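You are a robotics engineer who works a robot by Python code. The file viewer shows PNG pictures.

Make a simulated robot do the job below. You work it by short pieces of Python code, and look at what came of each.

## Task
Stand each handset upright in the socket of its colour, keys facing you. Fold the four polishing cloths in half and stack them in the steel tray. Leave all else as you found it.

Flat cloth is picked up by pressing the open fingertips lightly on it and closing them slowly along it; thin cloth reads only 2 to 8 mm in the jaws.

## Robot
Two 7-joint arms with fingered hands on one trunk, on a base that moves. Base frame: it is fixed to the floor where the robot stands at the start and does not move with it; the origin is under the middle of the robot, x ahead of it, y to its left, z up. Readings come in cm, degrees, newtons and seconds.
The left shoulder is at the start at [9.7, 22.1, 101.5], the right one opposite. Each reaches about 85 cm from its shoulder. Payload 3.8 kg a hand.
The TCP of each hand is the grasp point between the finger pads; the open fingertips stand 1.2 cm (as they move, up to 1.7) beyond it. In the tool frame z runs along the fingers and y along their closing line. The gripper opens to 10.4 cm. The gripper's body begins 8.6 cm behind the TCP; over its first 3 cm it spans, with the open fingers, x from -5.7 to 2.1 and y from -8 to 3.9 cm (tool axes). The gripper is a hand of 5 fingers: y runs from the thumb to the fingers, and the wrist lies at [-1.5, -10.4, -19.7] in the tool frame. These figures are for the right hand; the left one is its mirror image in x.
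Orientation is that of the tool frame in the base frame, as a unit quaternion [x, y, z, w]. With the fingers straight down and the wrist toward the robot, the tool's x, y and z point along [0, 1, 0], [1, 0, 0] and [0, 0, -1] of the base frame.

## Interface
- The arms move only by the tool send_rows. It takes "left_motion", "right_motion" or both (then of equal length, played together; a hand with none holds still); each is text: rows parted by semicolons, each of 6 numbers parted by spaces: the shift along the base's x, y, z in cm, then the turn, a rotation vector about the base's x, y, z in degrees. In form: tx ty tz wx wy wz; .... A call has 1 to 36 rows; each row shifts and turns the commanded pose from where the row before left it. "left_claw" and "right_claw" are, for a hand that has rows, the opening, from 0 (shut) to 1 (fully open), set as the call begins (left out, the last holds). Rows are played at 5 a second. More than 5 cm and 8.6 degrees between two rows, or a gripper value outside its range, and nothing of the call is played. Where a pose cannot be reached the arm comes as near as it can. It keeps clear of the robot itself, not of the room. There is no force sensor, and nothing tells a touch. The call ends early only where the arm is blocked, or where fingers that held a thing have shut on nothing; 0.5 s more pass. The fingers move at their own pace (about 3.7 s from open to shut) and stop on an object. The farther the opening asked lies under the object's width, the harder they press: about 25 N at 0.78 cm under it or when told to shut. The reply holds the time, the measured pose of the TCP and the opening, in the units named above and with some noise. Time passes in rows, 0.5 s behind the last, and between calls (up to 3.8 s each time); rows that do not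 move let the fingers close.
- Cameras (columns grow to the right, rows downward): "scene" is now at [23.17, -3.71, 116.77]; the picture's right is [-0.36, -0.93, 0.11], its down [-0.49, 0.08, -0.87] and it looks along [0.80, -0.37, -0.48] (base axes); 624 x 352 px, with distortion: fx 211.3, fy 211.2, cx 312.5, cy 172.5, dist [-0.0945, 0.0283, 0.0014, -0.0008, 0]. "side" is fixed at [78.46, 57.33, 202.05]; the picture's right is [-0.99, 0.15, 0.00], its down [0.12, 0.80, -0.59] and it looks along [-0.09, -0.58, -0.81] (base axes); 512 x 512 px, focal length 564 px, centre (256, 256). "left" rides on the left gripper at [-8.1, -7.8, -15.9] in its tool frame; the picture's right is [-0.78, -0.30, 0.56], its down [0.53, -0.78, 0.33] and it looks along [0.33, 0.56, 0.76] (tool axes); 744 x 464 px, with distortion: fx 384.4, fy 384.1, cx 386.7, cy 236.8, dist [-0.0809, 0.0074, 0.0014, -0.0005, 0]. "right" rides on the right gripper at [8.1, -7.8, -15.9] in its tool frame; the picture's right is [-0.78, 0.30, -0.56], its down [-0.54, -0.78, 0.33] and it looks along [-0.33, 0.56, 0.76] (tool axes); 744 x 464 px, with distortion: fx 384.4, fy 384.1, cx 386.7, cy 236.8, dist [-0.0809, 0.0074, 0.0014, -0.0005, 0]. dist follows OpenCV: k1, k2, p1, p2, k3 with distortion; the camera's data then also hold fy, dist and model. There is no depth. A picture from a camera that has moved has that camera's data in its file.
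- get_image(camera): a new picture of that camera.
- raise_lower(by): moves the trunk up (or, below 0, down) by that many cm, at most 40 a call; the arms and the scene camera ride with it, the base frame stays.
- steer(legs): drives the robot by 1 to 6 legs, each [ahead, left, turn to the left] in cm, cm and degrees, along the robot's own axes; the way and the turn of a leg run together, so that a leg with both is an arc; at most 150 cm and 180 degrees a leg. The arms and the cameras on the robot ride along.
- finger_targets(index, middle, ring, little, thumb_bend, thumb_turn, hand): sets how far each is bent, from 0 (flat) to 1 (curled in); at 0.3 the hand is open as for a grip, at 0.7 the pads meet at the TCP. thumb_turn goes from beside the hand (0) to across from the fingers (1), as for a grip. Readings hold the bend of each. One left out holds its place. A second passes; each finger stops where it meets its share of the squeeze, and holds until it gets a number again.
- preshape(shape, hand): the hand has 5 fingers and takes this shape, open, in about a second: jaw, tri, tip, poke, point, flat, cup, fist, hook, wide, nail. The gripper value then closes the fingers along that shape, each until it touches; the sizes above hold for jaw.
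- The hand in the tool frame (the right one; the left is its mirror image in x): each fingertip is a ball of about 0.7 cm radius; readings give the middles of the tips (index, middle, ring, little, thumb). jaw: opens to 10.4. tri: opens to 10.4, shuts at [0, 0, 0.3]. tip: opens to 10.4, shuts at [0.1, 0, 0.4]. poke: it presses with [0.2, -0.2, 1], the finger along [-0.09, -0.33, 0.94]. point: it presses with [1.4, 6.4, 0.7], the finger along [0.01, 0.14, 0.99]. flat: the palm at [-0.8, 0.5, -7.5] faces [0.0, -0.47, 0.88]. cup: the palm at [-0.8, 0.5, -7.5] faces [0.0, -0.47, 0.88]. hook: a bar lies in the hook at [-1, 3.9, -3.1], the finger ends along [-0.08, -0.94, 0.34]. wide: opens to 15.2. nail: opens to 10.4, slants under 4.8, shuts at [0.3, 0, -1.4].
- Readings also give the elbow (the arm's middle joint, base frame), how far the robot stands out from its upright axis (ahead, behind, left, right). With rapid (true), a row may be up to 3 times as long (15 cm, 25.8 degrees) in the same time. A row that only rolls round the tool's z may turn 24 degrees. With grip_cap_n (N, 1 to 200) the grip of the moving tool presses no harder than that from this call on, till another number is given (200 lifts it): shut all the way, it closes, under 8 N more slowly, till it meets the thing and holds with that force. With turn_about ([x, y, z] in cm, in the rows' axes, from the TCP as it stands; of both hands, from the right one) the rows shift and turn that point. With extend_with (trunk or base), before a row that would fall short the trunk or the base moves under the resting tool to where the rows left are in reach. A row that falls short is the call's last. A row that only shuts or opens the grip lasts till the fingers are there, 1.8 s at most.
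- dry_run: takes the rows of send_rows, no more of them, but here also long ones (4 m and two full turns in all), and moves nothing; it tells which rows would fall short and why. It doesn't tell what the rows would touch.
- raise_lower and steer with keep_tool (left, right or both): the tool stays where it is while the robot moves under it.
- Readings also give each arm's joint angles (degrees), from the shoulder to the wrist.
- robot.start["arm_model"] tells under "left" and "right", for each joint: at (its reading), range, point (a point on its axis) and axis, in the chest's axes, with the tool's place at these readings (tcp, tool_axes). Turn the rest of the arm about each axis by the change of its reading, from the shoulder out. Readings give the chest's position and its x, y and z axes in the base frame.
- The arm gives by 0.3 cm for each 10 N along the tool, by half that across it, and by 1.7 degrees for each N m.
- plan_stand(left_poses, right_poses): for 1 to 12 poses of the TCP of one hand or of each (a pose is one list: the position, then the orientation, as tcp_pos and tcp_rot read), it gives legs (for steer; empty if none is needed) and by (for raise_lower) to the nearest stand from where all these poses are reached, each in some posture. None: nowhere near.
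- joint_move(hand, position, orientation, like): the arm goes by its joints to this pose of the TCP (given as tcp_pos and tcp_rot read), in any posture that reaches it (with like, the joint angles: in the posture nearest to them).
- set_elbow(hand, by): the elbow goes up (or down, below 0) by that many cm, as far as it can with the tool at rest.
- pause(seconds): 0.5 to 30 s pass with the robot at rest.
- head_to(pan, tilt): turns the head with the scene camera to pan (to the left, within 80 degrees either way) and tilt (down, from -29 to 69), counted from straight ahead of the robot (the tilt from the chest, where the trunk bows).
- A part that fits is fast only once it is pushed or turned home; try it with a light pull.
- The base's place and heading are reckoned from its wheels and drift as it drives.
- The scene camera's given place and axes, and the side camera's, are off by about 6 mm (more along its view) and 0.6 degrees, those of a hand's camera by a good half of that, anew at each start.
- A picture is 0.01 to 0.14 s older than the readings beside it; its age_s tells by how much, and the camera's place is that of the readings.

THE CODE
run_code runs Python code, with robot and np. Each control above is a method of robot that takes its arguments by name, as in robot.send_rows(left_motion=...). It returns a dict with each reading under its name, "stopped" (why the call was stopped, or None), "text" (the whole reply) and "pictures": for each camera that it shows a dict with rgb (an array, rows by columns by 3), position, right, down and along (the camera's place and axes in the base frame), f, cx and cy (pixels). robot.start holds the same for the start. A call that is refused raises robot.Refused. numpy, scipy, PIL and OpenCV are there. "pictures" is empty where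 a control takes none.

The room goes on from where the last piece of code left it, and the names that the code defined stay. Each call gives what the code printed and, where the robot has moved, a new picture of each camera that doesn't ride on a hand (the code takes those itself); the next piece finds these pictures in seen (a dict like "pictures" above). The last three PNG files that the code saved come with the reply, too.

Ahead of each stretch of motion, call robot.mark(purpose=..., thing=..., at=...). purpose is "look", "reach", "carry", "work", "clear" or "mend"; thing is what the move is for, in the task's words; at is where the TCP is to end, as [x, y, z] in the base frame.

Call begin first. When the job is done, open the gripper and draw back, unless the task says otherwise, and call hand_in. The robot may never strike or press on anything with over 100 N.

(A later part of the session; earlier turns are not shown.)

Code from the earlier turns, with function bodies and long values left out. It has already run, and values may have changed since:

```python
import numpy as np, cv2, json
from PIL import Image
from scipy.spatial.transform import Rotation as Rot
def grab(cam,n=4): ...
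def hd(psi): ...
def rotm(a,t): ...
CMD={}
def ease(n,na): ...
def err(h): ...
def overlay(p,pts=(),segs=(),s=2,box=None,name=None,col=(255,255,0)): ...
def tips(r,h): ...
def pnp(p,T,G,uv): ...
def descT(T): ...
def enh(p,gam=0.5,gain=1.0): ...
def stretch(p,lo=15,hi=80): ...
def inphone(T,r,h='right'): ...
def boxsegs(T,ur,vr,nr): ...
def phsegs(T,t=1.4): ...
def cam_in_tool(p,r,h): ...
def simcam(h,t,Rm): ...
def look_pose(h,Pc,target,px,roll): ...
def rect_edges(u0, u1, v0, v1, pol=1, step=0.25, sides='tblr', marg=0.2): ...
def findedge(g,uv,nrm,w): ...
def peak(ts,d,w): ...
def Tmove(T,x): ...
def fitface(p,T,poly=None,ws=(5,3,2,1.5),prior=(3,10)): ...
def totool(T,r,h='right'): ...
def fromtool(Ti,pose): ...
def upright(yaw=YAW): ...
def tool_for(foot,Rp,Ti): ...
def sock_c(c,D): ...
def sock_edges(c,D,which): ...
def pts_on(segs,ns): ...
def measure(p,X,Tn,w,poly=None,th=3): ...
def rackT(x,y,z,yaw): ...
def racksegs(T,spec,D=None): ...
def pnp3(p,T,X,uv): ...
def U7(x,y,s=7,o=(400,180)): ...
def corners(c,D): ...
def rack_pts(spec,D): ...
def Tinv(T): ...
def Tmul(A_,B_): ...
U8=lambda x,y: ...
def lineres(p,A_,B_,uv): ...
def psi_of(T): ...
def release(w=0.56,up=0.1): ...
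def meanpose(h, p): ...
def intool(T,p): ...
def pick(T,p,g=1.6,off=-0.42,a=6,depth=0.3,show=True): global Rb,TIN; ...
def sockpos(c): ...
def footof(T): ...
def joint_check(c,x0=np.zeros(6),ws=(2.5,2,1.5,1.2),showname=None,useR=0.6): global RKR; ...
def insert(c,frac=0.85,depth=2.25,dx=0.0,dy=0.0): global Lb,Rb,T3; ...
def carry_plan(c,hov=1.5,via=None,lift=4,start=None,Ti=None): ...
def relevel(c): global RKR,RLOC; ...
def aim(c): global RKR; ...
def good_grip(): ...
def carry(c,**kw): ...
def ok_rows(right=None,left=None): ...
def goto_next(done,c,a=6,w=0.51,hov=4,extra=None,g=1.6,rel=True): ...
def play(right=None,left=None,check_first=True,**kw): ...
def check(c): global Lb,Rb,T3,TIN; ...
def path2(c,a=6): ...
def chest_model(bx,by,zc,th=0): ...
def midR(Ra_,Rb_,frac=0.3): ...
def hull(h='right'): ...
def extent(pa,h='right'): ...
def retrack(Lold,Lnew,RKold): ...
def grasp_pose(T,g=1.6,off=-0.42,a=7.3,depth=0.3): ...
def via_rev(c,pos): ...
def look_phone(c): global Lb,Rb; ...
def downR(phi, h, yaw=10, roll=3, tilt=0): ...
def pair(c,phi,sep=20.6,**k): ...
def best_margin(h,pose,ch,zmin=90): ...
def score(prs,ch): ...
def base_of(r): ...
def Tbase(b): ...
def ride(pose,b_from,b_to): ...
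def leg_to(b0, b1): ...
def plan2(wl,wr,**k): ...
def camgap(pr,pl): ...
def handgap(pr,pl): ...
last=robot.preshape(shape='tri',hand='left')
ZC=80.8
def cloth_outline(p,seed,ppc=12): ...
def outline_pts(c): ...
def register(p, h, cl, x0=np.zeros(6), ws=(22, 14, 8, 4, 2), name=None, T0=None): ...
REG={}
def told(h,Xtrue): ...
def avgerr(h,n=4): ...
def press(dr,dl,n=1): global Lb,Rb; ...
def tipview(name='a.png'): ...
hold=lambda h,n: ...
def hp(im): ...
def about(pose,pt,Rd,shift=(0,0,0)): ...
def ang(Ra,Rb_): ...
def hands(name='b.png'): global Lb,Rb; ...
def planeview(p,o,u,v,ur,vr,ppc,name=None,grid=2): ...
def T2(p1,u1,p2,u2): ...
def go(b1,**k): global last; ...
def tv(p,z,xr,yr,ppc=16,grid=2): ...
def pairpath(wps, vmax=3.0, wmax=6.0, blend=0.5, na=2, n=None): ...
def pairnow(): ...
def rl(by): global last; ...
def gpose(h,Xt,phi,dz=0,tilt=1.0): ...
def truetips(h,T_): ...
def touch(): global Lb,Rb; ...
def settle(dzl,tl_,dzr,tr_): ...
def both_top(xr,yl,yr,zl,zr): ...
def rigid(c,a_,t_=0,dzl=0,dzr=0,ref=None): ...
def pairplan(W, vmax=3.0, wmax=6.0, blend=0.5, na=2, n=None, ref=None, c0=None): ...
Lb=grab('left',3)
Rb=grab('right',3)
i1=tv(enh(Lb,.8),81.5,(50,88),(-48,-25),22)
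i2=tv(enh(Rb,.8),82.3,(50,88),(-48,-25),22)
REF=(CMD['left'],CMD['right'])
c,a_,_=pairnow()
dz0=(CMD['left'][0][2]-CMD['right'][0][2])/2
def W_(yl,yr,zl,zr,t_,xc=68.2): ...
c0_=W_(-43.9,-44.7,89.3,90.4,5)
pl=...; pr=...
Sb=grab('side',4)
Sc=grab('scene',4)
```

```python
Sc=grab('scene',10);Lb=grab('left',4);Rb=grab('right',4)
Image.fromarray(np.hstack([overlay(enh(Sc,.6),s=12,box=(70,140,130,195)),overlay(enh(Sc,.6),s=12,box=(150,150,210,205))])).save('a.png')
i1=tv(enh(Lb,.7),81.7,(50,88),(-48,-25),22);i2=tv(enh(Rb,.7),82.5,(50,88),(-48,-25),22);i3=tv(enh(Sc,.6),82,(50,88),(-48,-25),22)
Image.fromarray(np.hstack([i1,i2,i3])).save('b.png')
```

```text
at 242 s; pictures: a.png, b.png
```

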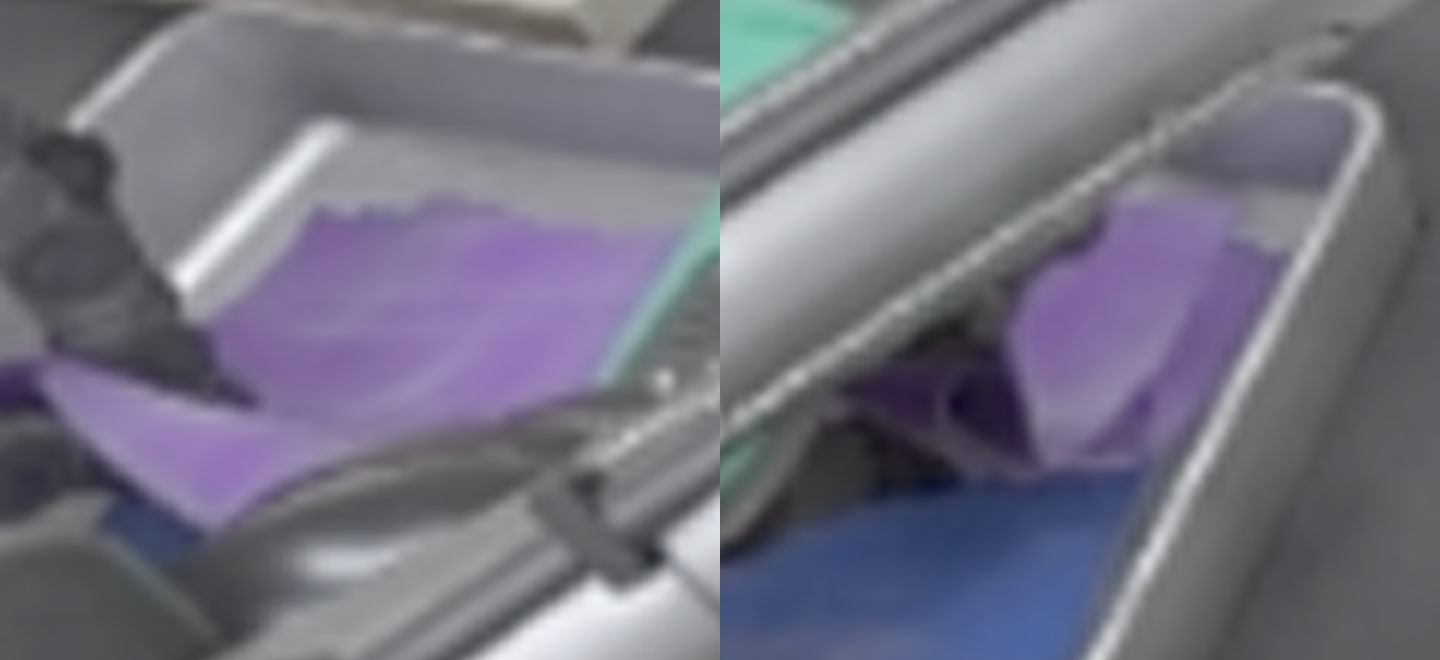

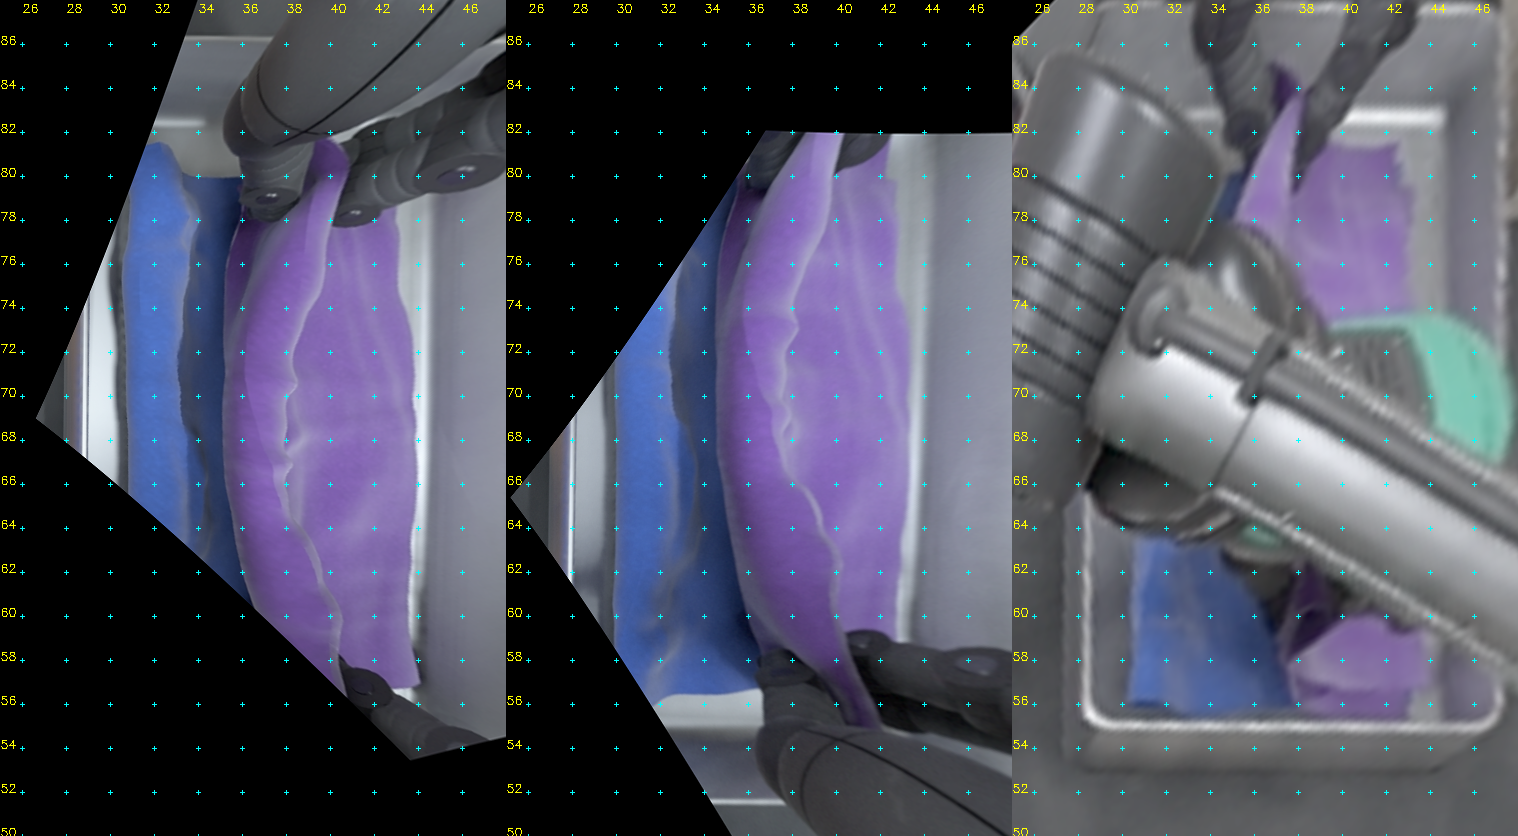

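```python
c0_=W_(-37.4,-37.5,84.1,84.8,11)
p1r,p1l=pairplan([W_(-35.6,-35.7,84.7,85.4,6)],c0=c0_,ref=REF,n=7,na=1)
p2r,p2l=pairplan([W_(-34.0,-34.1,87.3,88.0,2),W_(-32.6,-32.7,92,92.7,-3)],c0=W_(-35.6,-35.7,84.7,85.4,6),ref=REF,vmax=1.8,na=1)
pr,pl=p1r+p2r,p1l+p2l
robot.mark(purpose='clear',thing='purple polishing cloth',at=[float(v) for v in pr[-1][0]])
r=play(pr,pl,rc=.45,lc=.45)
def look_tray(zl=82.0,zr=82.8):
    global Sb,Sc,Lb,Rb
    Sb=grab('side',4);Sc=grab('scene',4);Lb=grab('left',3);Rb=grab('right',3)
    Image.fromarray(np.hstack([enh(Lb,.7)['rgb'],enh(Rb,.7)['rgb']]).astype(np.uint8)).save('b.png')
    i1=tv(enh(Lb,.7),zl,(50,88),(-48,-25),22);i2=tv(enh(Rb,.7),zr,(50,88),(-48,-25),22);i3=tv(enh(Sb,.7),zl,(50,88),(-48,-25),22)
    Image.fromarray(np.hstack([i1,i2,i3])).save('a.png')
look_tray()
```

```text
t=244.5 right 13 rows; at [58.58, -32.65, 92.71] err [-0.01 -0.01  0.01] [-0.1 -0.1  0.3] open 4.79 q [ 106.   12.  -98.  108.   61. -107.  126.]
t=244.5 left 13 rows; at [77.76, -32.7, 92.01] err [-0.05 -0.04  0.01] [-0.1  0.1  0.1] open 4.69 q [ 55.  31. -26.  89.  64. -82. -23.]
at 245 s; pictures: scene, side, b.png, a.png
```

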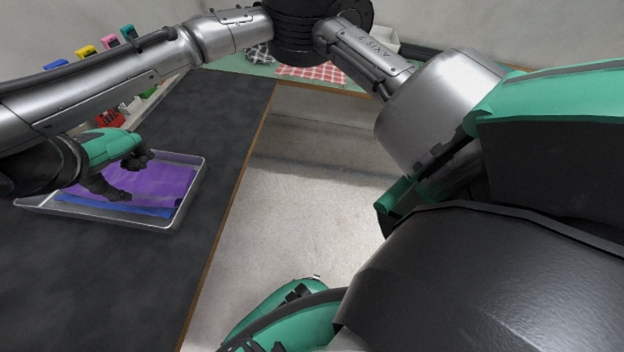

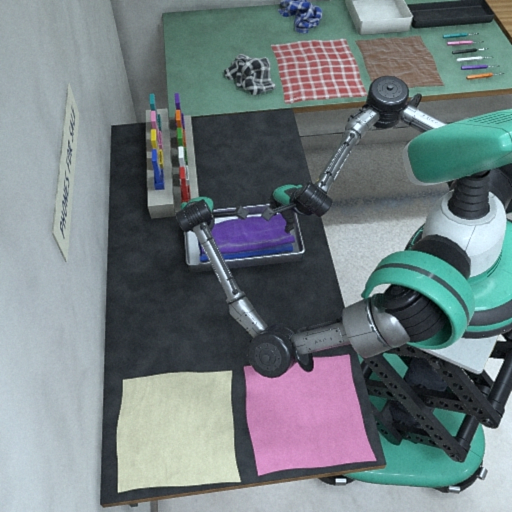

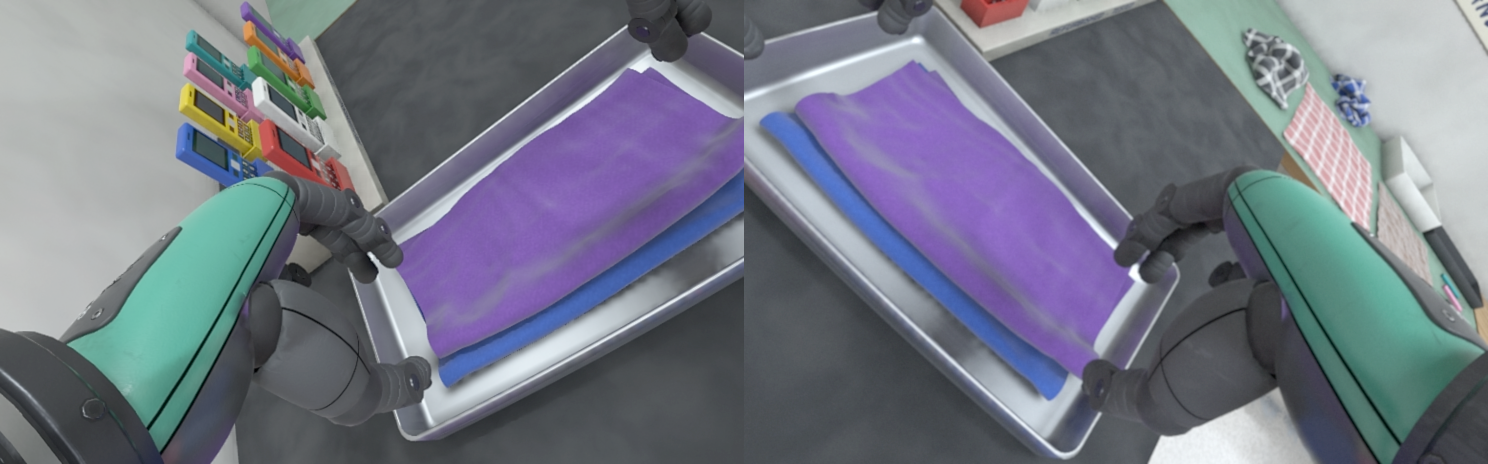

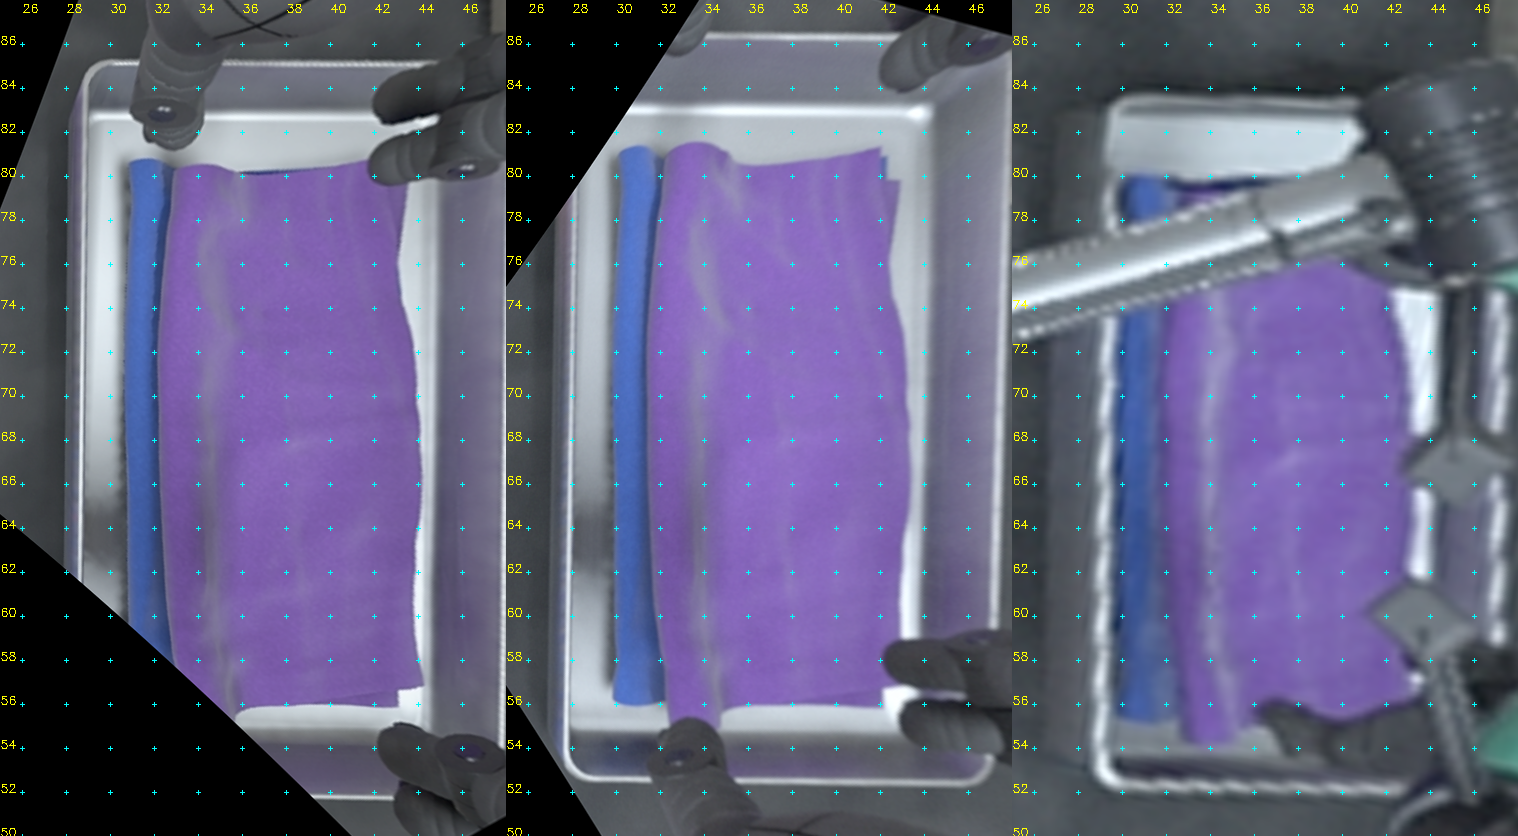

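```python
robot.mark(purpose='reach',thing='cream polishing cloth',at=[87.8,2.4,84.0])
r=go((23,8,-2))
print(pairnow(),r['left_elbow'],r['right_elbow'])
Lb=grab('left',3);Rb=grab('right',3)
TL,i1=register(Lb,'left',['cream','pink'],T0=REG['left']);TRr,i2=register(Rb,'right',['cream','pink'],T0=REG['right'])
Image.fromarray(np.hstack([i1,i2])).save('a.png')
GP={'left':np.array([88.8,22.2,ZC+.3]),'right':np.array([87.8,2.4,ZC+.3])}
for h,T_ in(('left',TL),('right',TRr)): print(h,(T_[0]+T_[1]@GP[h]).round(2),np.degrees(Rot.from_matrix(T_[1]).as_rotvec()).round(2))
```

```text
t 247.2 base [22.9   7.85 -2.3 ] stopped None L [83.03, 20.82, 92.0] R [68.18, 8.64, 92.74] open 4.69 4.79
(array([75.6 , 14.73, 92.37]), np.float64(39.4), np.float64(19.21)) [50.2, 42.9, 97.2] [56.21, -18.61, 115.9]
left corr [-0.12 -0.45  0.21  1.04 -0.46 -0.29] n 187 med 0.24 | TCP told [83.02 20.74 92.  ] true [82.99 21.74 91.97]
right corr [-0.54 -0.1  -0.47  0.19  0.03  0.48] n 187 med 0.21 | TCP told [68.2   8.64 92.74] true [68.7   8.91 92.12]
left [88.97 21.31 81.21] [ 0.68 -0.69 -0.19]
right [87.52  2.27 82.01] [ 0.99 -1.21 -0.17]
at 247 s; pictures: scene, side, a.png
```

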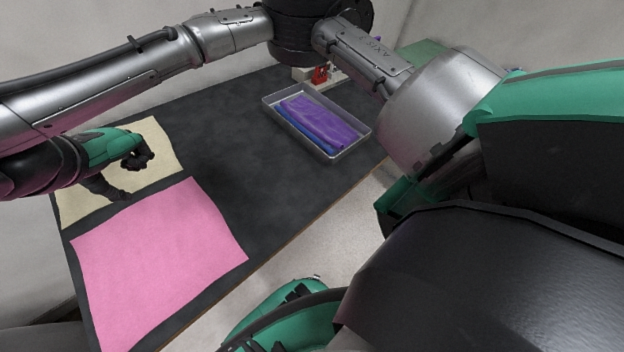

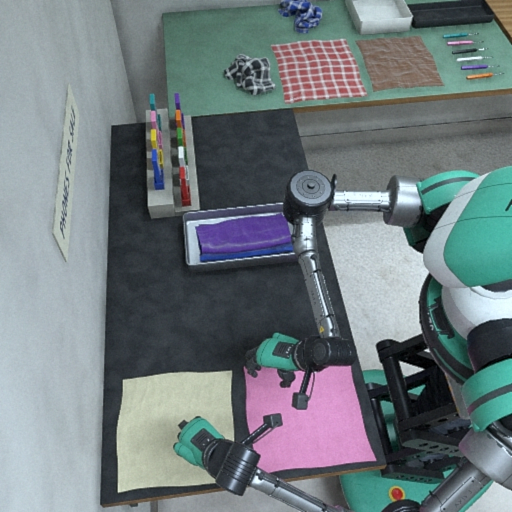

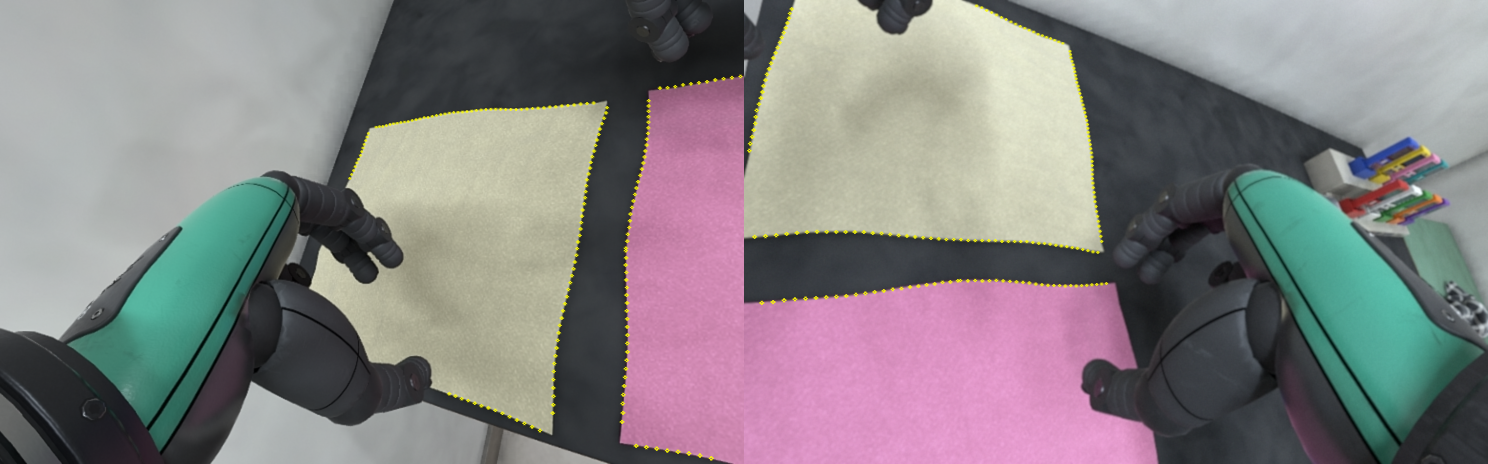

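```python
REG['left'],REG['right']=TL,TRr
def reach_pair(GL,GR,up=1.8,vmax=3.0,wmax=6.0):
    L0,R0=CMD['left'],CMD['right'];wl=[];wr=[]
    c0=(L0[0]+R0[0])/2;c1=(GL[0]+GR[0])/2+[0,0,up];d0=L0[0]-R0[0];d1=GL[0]-GR[0]
    a0=np.arctan2(d0[1],d0[0]);a1=np.arctan2(d1[1],d1[0])
    for s,sz in((.25,.12),(.5,.3),(.75,.52),(.95,.8),(1,1)):
        cc=c0+(c1-c0)*np.array([s,s,sz]);aa=a0+(a1-a0)*s;ln=np.linalg.norm(d0[:2])*(1-s)+np.linalg.norm(d1[:2])*s
        d=np.r_[ln*np.cos(aa),ln*np.sin(aa),d0[2]*(1-s)+d1[2]*s]
        sl=lambda Ra,Rb_:Rot.from_rotvec(Rot.from_matrix(Rb_@Ra.T).as_rotvec()*s).as_matrix()@Ra
        wl.append((cc+d/2,sl(L0[1],GL[1])));wr.append((cc-d/2,sl(R0[1],GR[1])))
    # same timing for both hands
    cst=[max(np.linalg.norm(b_[0]-a_[0])/vmax for a_,b_ in((([L0]+wl)[i],wl[i]),(([R0]+wr)[i],wr[i]))) for i in range(len(wl))]
    cst=[max(cst[i],ang(([L0]+wl)[i][1],wl[i][1])/wmax,ang(([R0]+wr)[i][1],wr[i][1])/wmax) for i in range(len(wl))]
    S=np.r_[0,np.cumsum(cst)];n=1
    while ease(n,2)[1]<S[-1]-.06: n+=1
    out={}
    for h,w in(('left',[L0]+wl),('right',[R0]+wr)):
        ts=ease(n,2)[0]*S[-1];Pz=np.array([q[0] for q in w])
        from scipy.interpolate import PchipInterpolator
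        from scipy.spatial.transform import Slerp
        pp=PchipInterpolator(S,Pz)(np.clip(ts,0,S[-1]));rr=Slerp(S,Rot.from_matrix([q[1] for q in w]))(np.clip(ts,0,S[-1])).as_matrix()
        out[h]=list(zip(pp,rr))
    return out['right'],out['left']
GL=(np.array([89.0,21.4,81.1]),downR(-3,'left',yaw=9.5,roll=1.4,tilt=1.1));GR=(np.array([88.05,2.15,81.85]),downR(-3,'right',yaw=9.5,roll=1.4,tilt=2.1))
pr,pl=reach_pair(GL,GR)
print(len(pr),camgap(pr,pl));print(np.array([np.r_[a0_[0],b0_[0]] for a0_,b0_ in zip(pl,pr)]).round(1))
r=play(pr,pl,rc=1,lc=1)
print(r['left_elbow'],r['right_elbow'])
Sb=grab('side',6);hands()
pts=[(X,.7) for h in('left','right') for X in truetips(h,REG[h])[[0,1,4]]]
overlay(enh(Sb,.8),pts,s=7,box=(105,340,255,505),name='a.png')
for h in('left','right'): print(h,truetips(h,REG[h])[[0,1,4]].round(2).tolist())
```

```text
10 6.509790855257171
[[83.4 21.  91.8 69.   8.2 92.6]
 [84.1 21.2 91.4 70.8  7.4 92.2]
 [85.  21.5 90.7 73.4  6.3 91.5]
 [85.9 21.8 89.9 76.   5.3 90.6]
 [86.6 21.8 88.9 78.6  4.4 89.7]
 [87.4 21.8 87.9 81.3  3.6 88.7]
 [88.  21.8 86.7 83.9  3.  87.5]
 [88.6 21.6 85.2 86.4  2.4 86. ]
 [88.9 21.5 83.8 87.6  2.2 84.6]
 [89.  21.4 82.9 88.   2.1 83.6]]
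t=250.2 right 10 rows; at [87.99, 2.18, 83.68] err [-0.06  0.03  0.03] [ 0.1 -0.1 -0.1] open 9.79 q [  98.   22. -105.   76.   58.  -50.   63.]
t=250.2 left 10 rows; at [88.98, 21.28, 82.83] err [-0.02 -0.12 -0.07] [-0.2  0.1 -0.2] open 9.72 q [ 52.  24. -32.  82.  31. -71.  17.]
[49.99, 39.29, 94.51] [55.01, -23.9, 111.61]
left [[94.35, 19.99, 82.53], [94.76, 21.74, 82.3], [83.09, 23.5, 82.57]]
right [[93.66, 3.94, 82.49], [94.25, 2.11, 82.44], [82.37, 1.6, 82.61]]
at 251 s; pictures: scene, side, b.png, a.png
```

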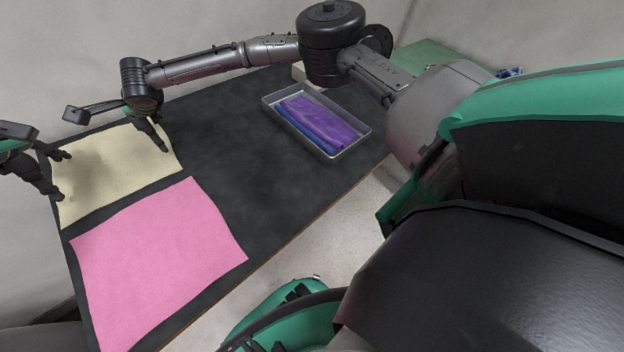

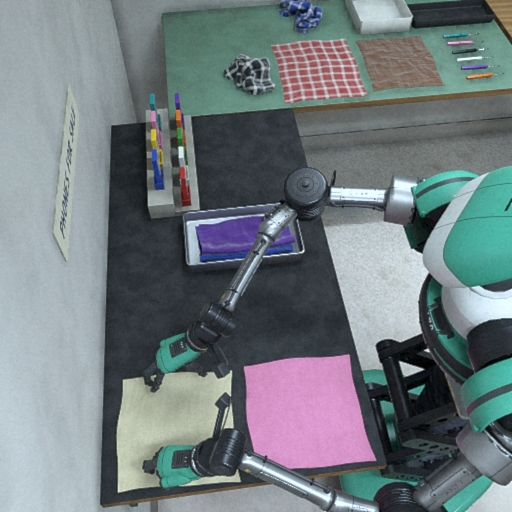

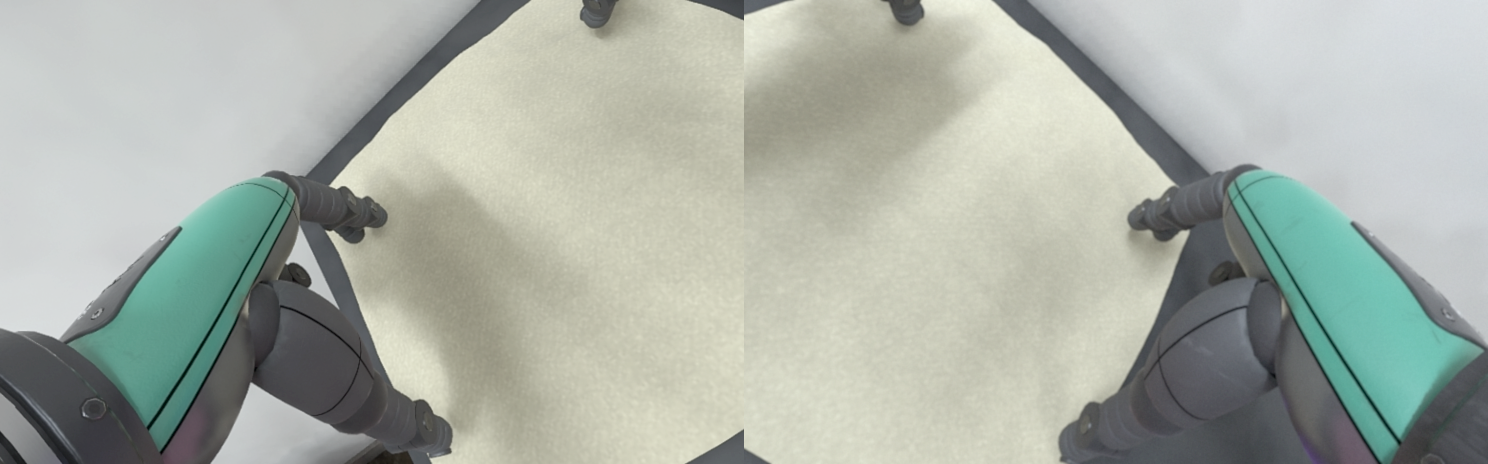

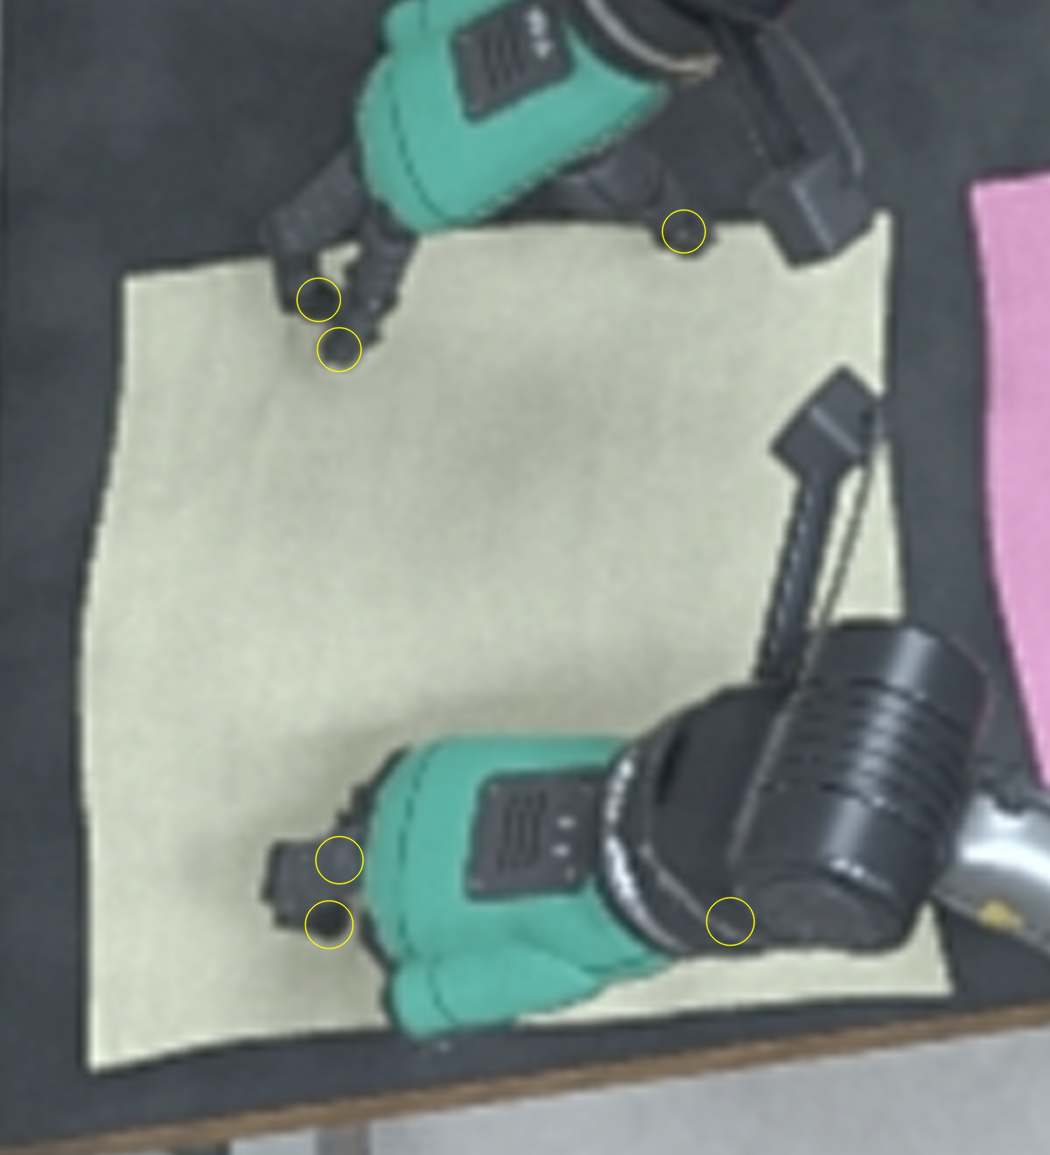

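```python
print('baseline',avgerr('left')[0],avgerr('right')[0])
def down(dl,zl,dr,zr):
    L0,R0=CMD['left'][0],CMD['right'][0]
    pr,pl=plan2([([L0[0]+dl[0],L0[1]+dl[1],zl+.7],None),([L0[0]+dl[0],L0[1]+dl[1],zl],None)],[([R0[0]+dr[0],R0[1]+dr[1],zr+.7],None),([R0[0]+dr[0],R0[1]+dr[1],zr],None)],vmax=.8,na=1,blend=.3)
    return play(pr,pl)
robot.mark(purpose='reach',thing='cream polishing cloth',at=[87.55,2.35,81.7])
r=down((0,.15),80.9,(-.5,.2),81.7)
touch();tipview()
```

```text
baseline [ 0.02 -0.1  -0.04] [-0.    0.01 -0.01]
t=254.7 right 4 rows; at [87.49, 2.39, 81.71] err [-0.06  0.04  0.01] [ 0.1 -0.1 -0.1] open 9.79 q [  96.   22. -106.   76.   55.  -49.   64.]
t=254.7 left 4 rows; at [88.94, 21.43, 81.08] err [-0.06 -0.12  0.18] [-0.2 -0.1 -0.2] open 9.72 q [ 50.  24. -32.  80.  30. -68.  16.]
left cmd [89.   21.55 80.9 ] err [-0.04 -0.11  0.18] [-0.2  -0.16 -0.28] open 9.72 [[-0.93, 5.86, 0.28], [0.87, 5.88, 0.44], [0.04, -5.89, 0.1]]
right cmd [87.55  2.35 81.7 ] err [-0.06  0.02  0.02] [ 0.18 -0.14 -0.15] open 9.79 [[0.97, 5.5, 0.36], [-0.91, 5.87, 0.4], [0.0, -5.98, 0.26]]
at 255 s; pictures: scene, side, a.png
```

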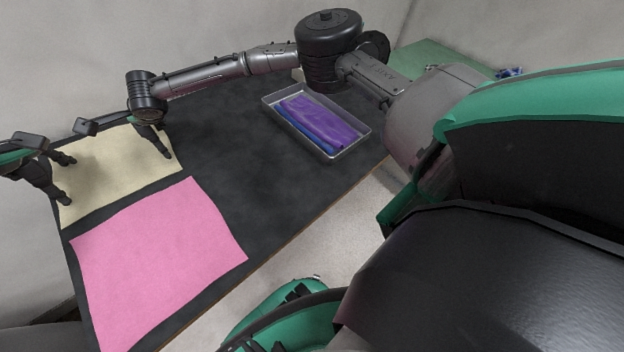

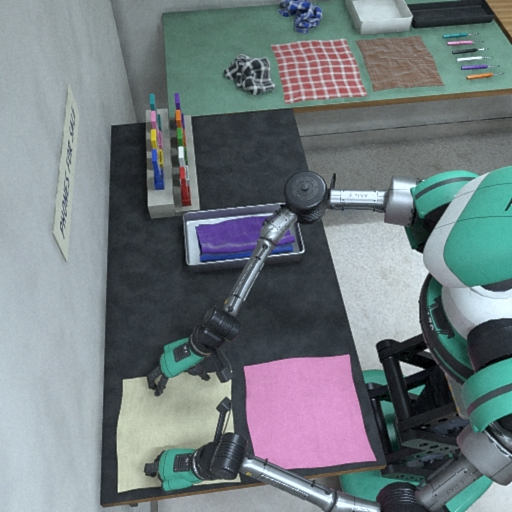

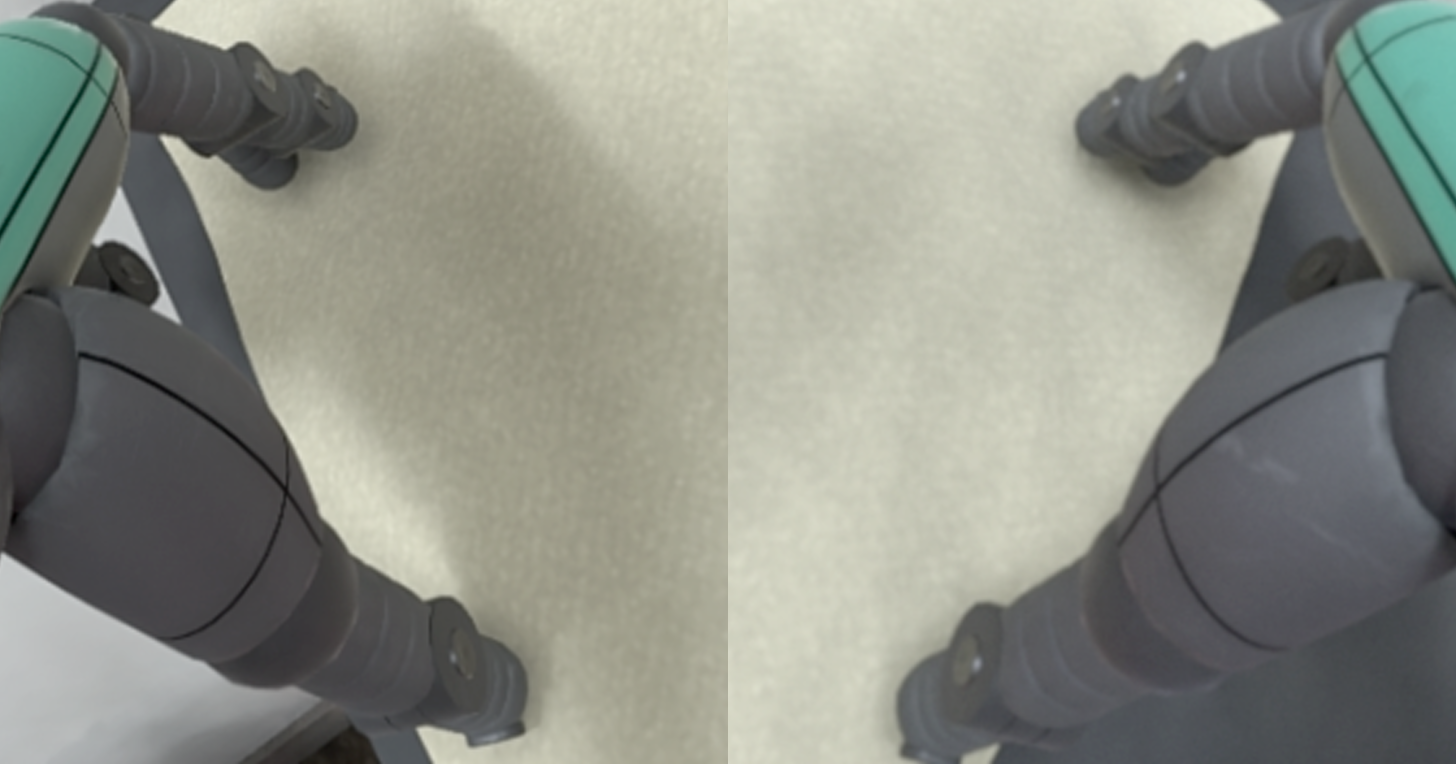

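```python
settle(.06,.2,.35,0);tipview()
```

```text
left cmd [89.   21.55 80.84] err [-0.04 -0.11  0.24] [-0.    0.06  0.1 ] open 9.32 [[-0.93, 5.86, 0.28], [0.87, 5.88, 0.24], [-0.15, -5.57, 0.05]]
right cmd [87.55  2.35 81.35] err [-0.05  0.01  0.27] [ 0.21  0.   -0.18] open 9.79 [[0.96, 5.61, 0.39], [-0.91, 5.87, 0.4], [0.0, -5.98, 0.26]]
at 259 s; pictures: scene, side, a.png
```

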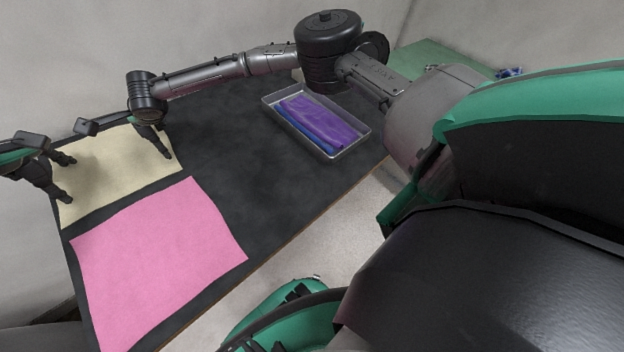

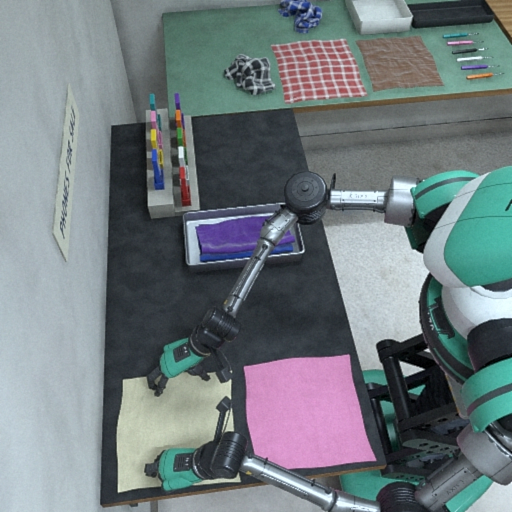

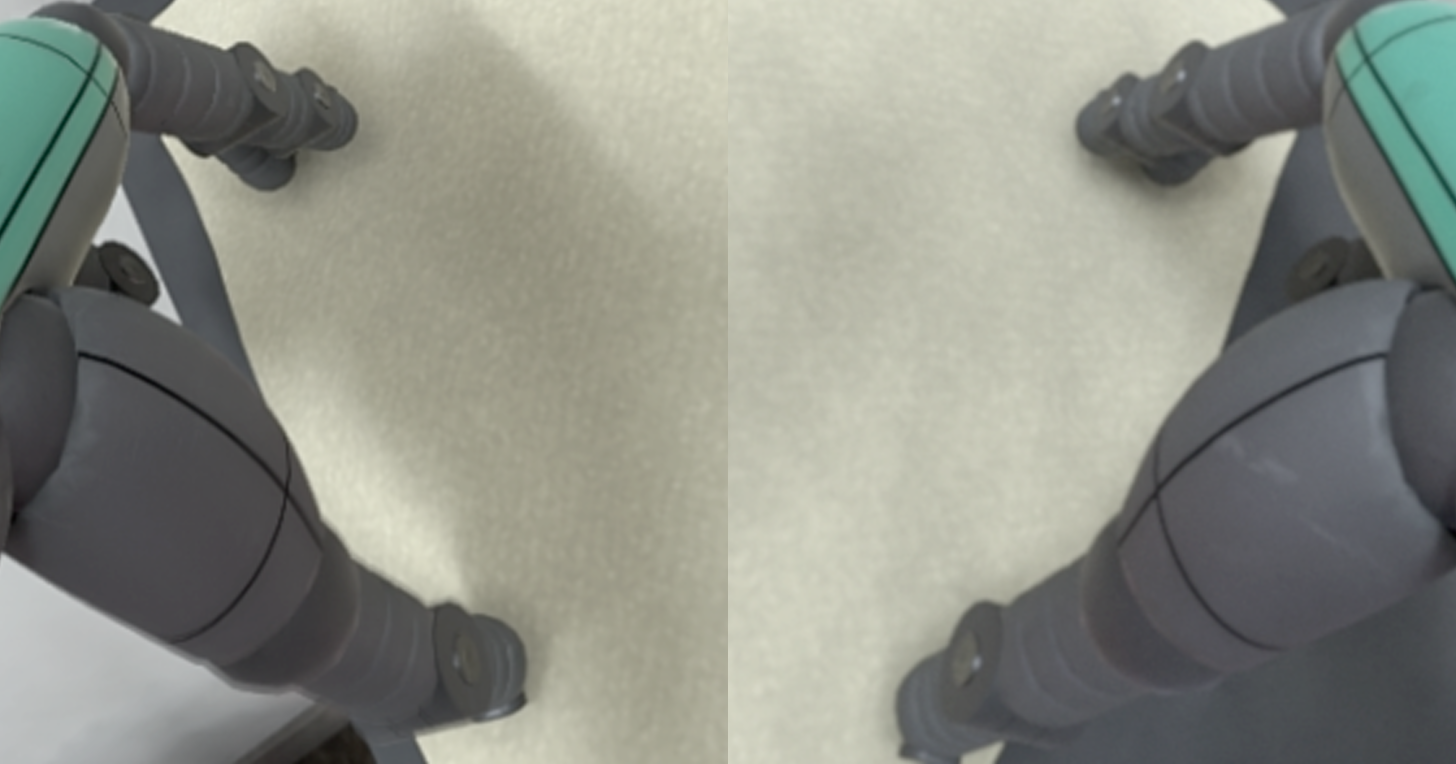

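```python
robot.mark(purpose='work',thing='cream polishing cloth',at=[91.1,2.15,81.5])
fw=hd(-3);nn=12
Pr=[(CMD['right'][0]+fw*min(3.6,0.31*(k+1))+[0,0,min(.1,.012*(k+1))],CMD['right'][1]) for k in range(nn)]
Pl=[(CMD['left'][0]+fw*min(3.6,0.31*(k+1))+[0,0,min(.1,.012*(k+1))],CMD['left'][1]) for k in range(nn)]
r=play(Pr,Pl,rc=.3,lc=.3)
touch()
both_top((76,106),(5,29),(-5,19),80.8,81.3)
Sb=grab('side',4);Image.fromarray(tv(enh(Sb,.9),80.8,(72,106),(-8,32),20,2)).save('b.png');hands('c.png')
```

```text
t=261.6 right 12 rows; at [90.14, 2.32, 81.8] err [-1.01  0.16  0.35] [ 0.3 -0.1 -0.1] open 3.37 q [  96.   18. -105.   67.   60.  -46.   59.]
t=261.6 left 12 rows; at [91.6, 21.16, 81.3] err [-1.   -0.2   0.36] [-0.1  0.1  0.1] open 3.23 q [ 55.  20. -33.  72.  30. -66.  14.]
STOPPED: stopped in row 9 (left hand): the held thing left the tool; the commanded pose is now the measured one
left cmd [91.6  21.16 81.3 ] err [-0.   -0.    0.03] [ 0.09 -0.1  -0.  ] open 3.23 [[-0.89, 2.31, 0.42], [0.81, 2.33, 0.41], [-0.02, -2.46, 0.27]]
right cmd [90.14  2.32 81.8 ] err [-0.01 -0.04  0.04] [-0.08 -0.08 -0.06] open 3.37 [[0.79, 2.33, 0.46], [-0.92, 2.34, 0.37], [-0.04, -2.44, 0.09]]
tips L [[93.67, 19.78, 80.95], [94.06, 21.44, 80.92], [89.2, 21.66, 80.98]] R [[92.38, 3.38, 81.45], [92.58, 1.68, 81.5], [87.72, 2.01, 81.62]]
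at 262 s; pictures: scene, side, a.png, b.png, c.png
```

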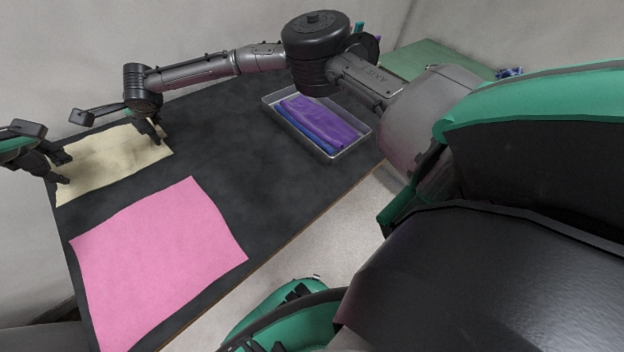

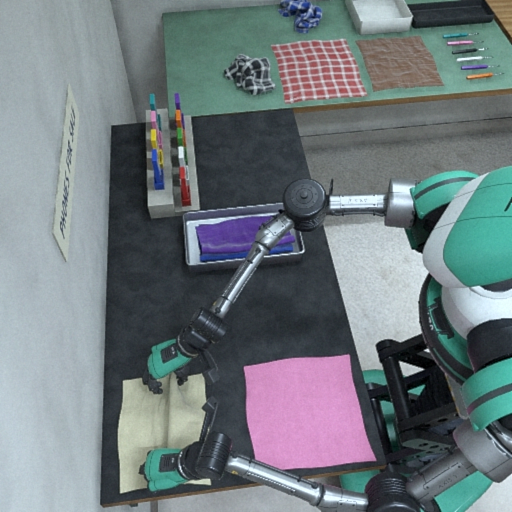

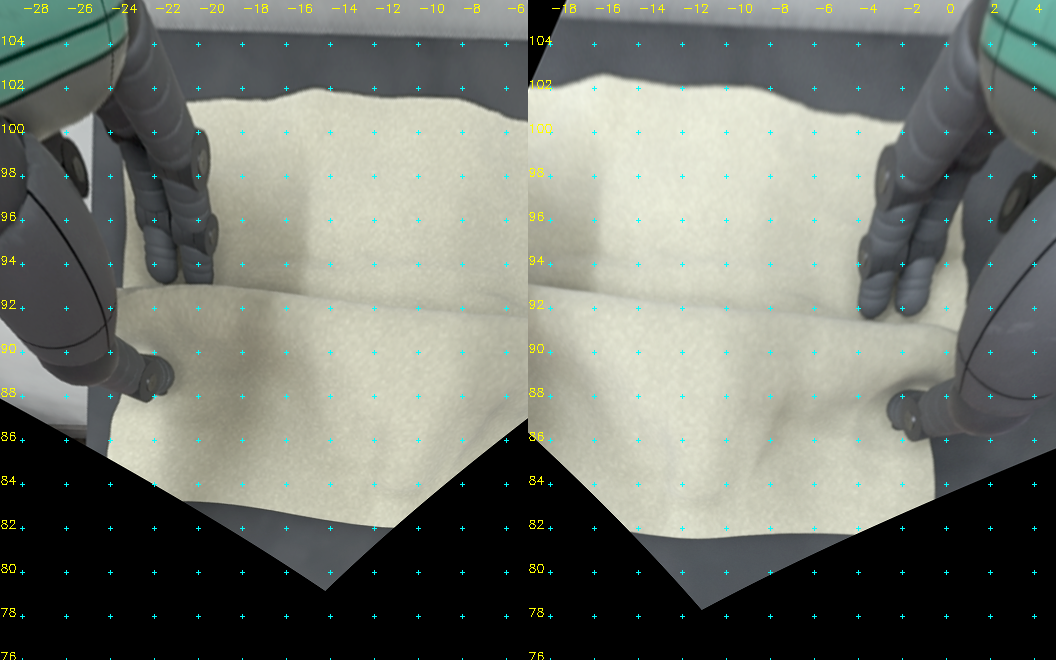

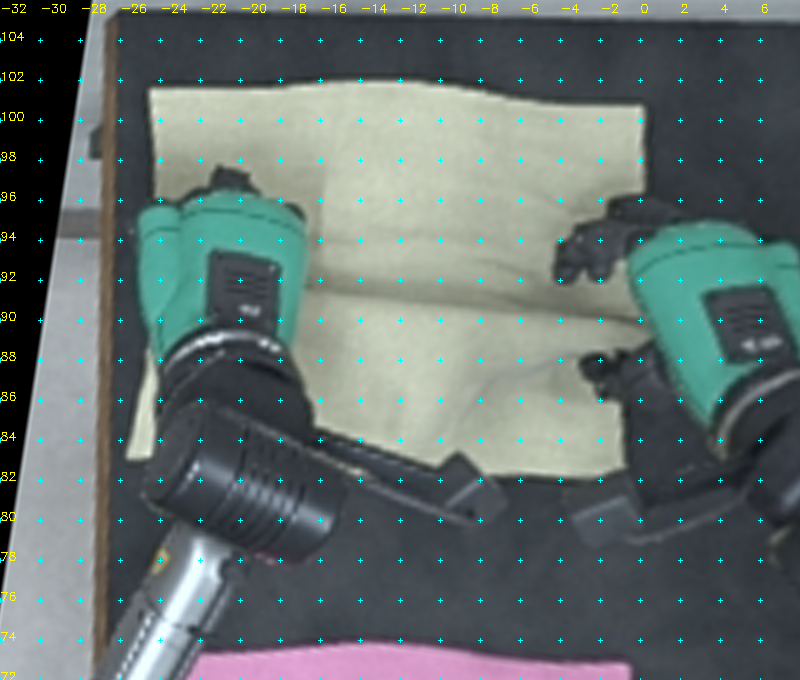

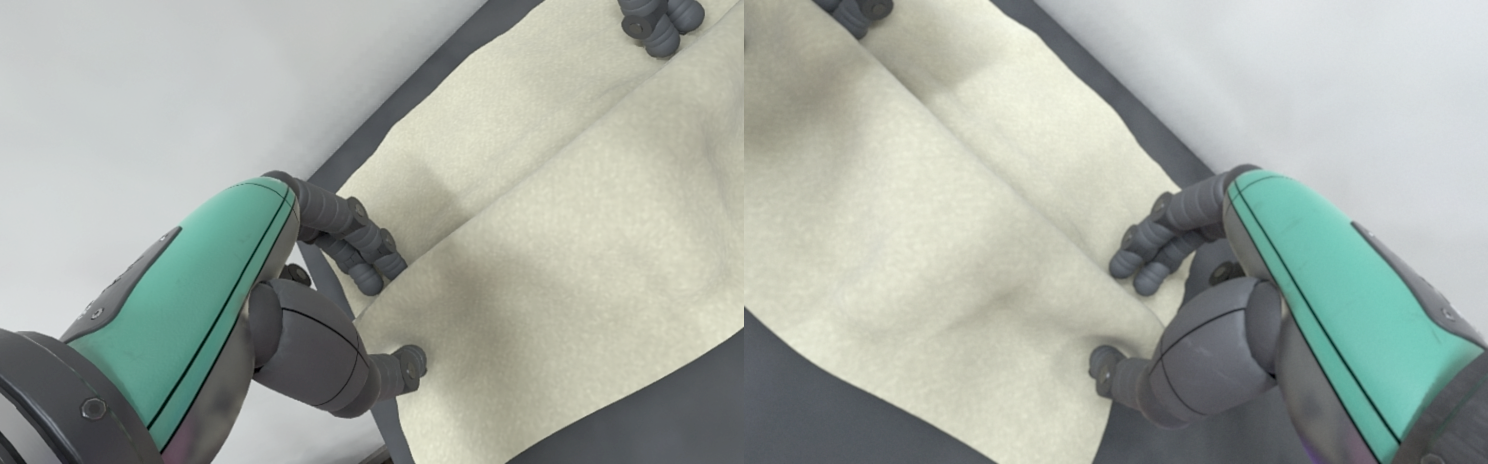

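```python
def advance(h,adv,fw,deg=4.0,pr_=.14):
    p0=CMD[h];tp=tips(last,h);AX=np.array([0,-1.,0])
    piv,sg=(tp[4],1) if adv>0 else (tp[:2].mean(0),-1)
    return [about(p0,piv,rotm(AX,np.radians(sg*deg*s1)),fw*adv*s2+[0,0,-pr_*s3]) for s1,s2,s3 in((.6,0,.7),(1,.2,1),(1,.55,1),(.9,.9,1),(0,1,.8))]
robot.mark(purpose='work',thing='cream polishing cloth',at=[91.9,2.2,81.7])
r=play(advance('right',1.8,fw,pr_=.18),advance('left',1.4,fw))
touch()
both_top((76,106),(5,29),(-5,19),80.8,81.3)
Sb=grab('side',4);Image.fromarray(tv(enh(Sb,.9),80.8,(72,106),(-8,32),20,2)).save('b.png')
```

```text
t=263.2 right 5 rows; at [91.68, 2.21, 81.82] err [-0.26 -0.02  0.16] [0.1 0.4 0.1] open 3.16 q [  94.   15. -104.   60.   64.  -45.   52.]
t=263.2 left 5 rows; at [92.71, 21.16, 81.31] err [-0.29  0.07  0.12] [-0.   0.4  0.1] open 3.06 q [ 57.  18. -33.  66.  30. -65.  12.]
left cmd [93.   21.09 81.19] err [-0.22  0.06  0.08] [0.08 0.23 0.13] open 3.06 [[-0.87, 2.18, 0.36], [0.81, 2.33, 0.41], [0.06, -2.67, 0.29]]
right cmd [91.94  2.23 81.66] err [-0.13 -0.01  0.1 ] [0.04 0.13 0.1 ] open 3.16 [[0.77, 2.16, 0.44], [-0.92, 2.34, 0.37], [0.06, -2.36, 0.33]]
tips L [[94.66, 19.84, 81.0], [95.16, 21.44, 80.91], [90.12, 21.78, 80.98]] R [[93.75, 3.23, 81.47], [94.12, 1.57, 81.5], [89.34, 2.01, 81.42]]
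at 264 s; pictures: scene, side, a.png, b.png
```

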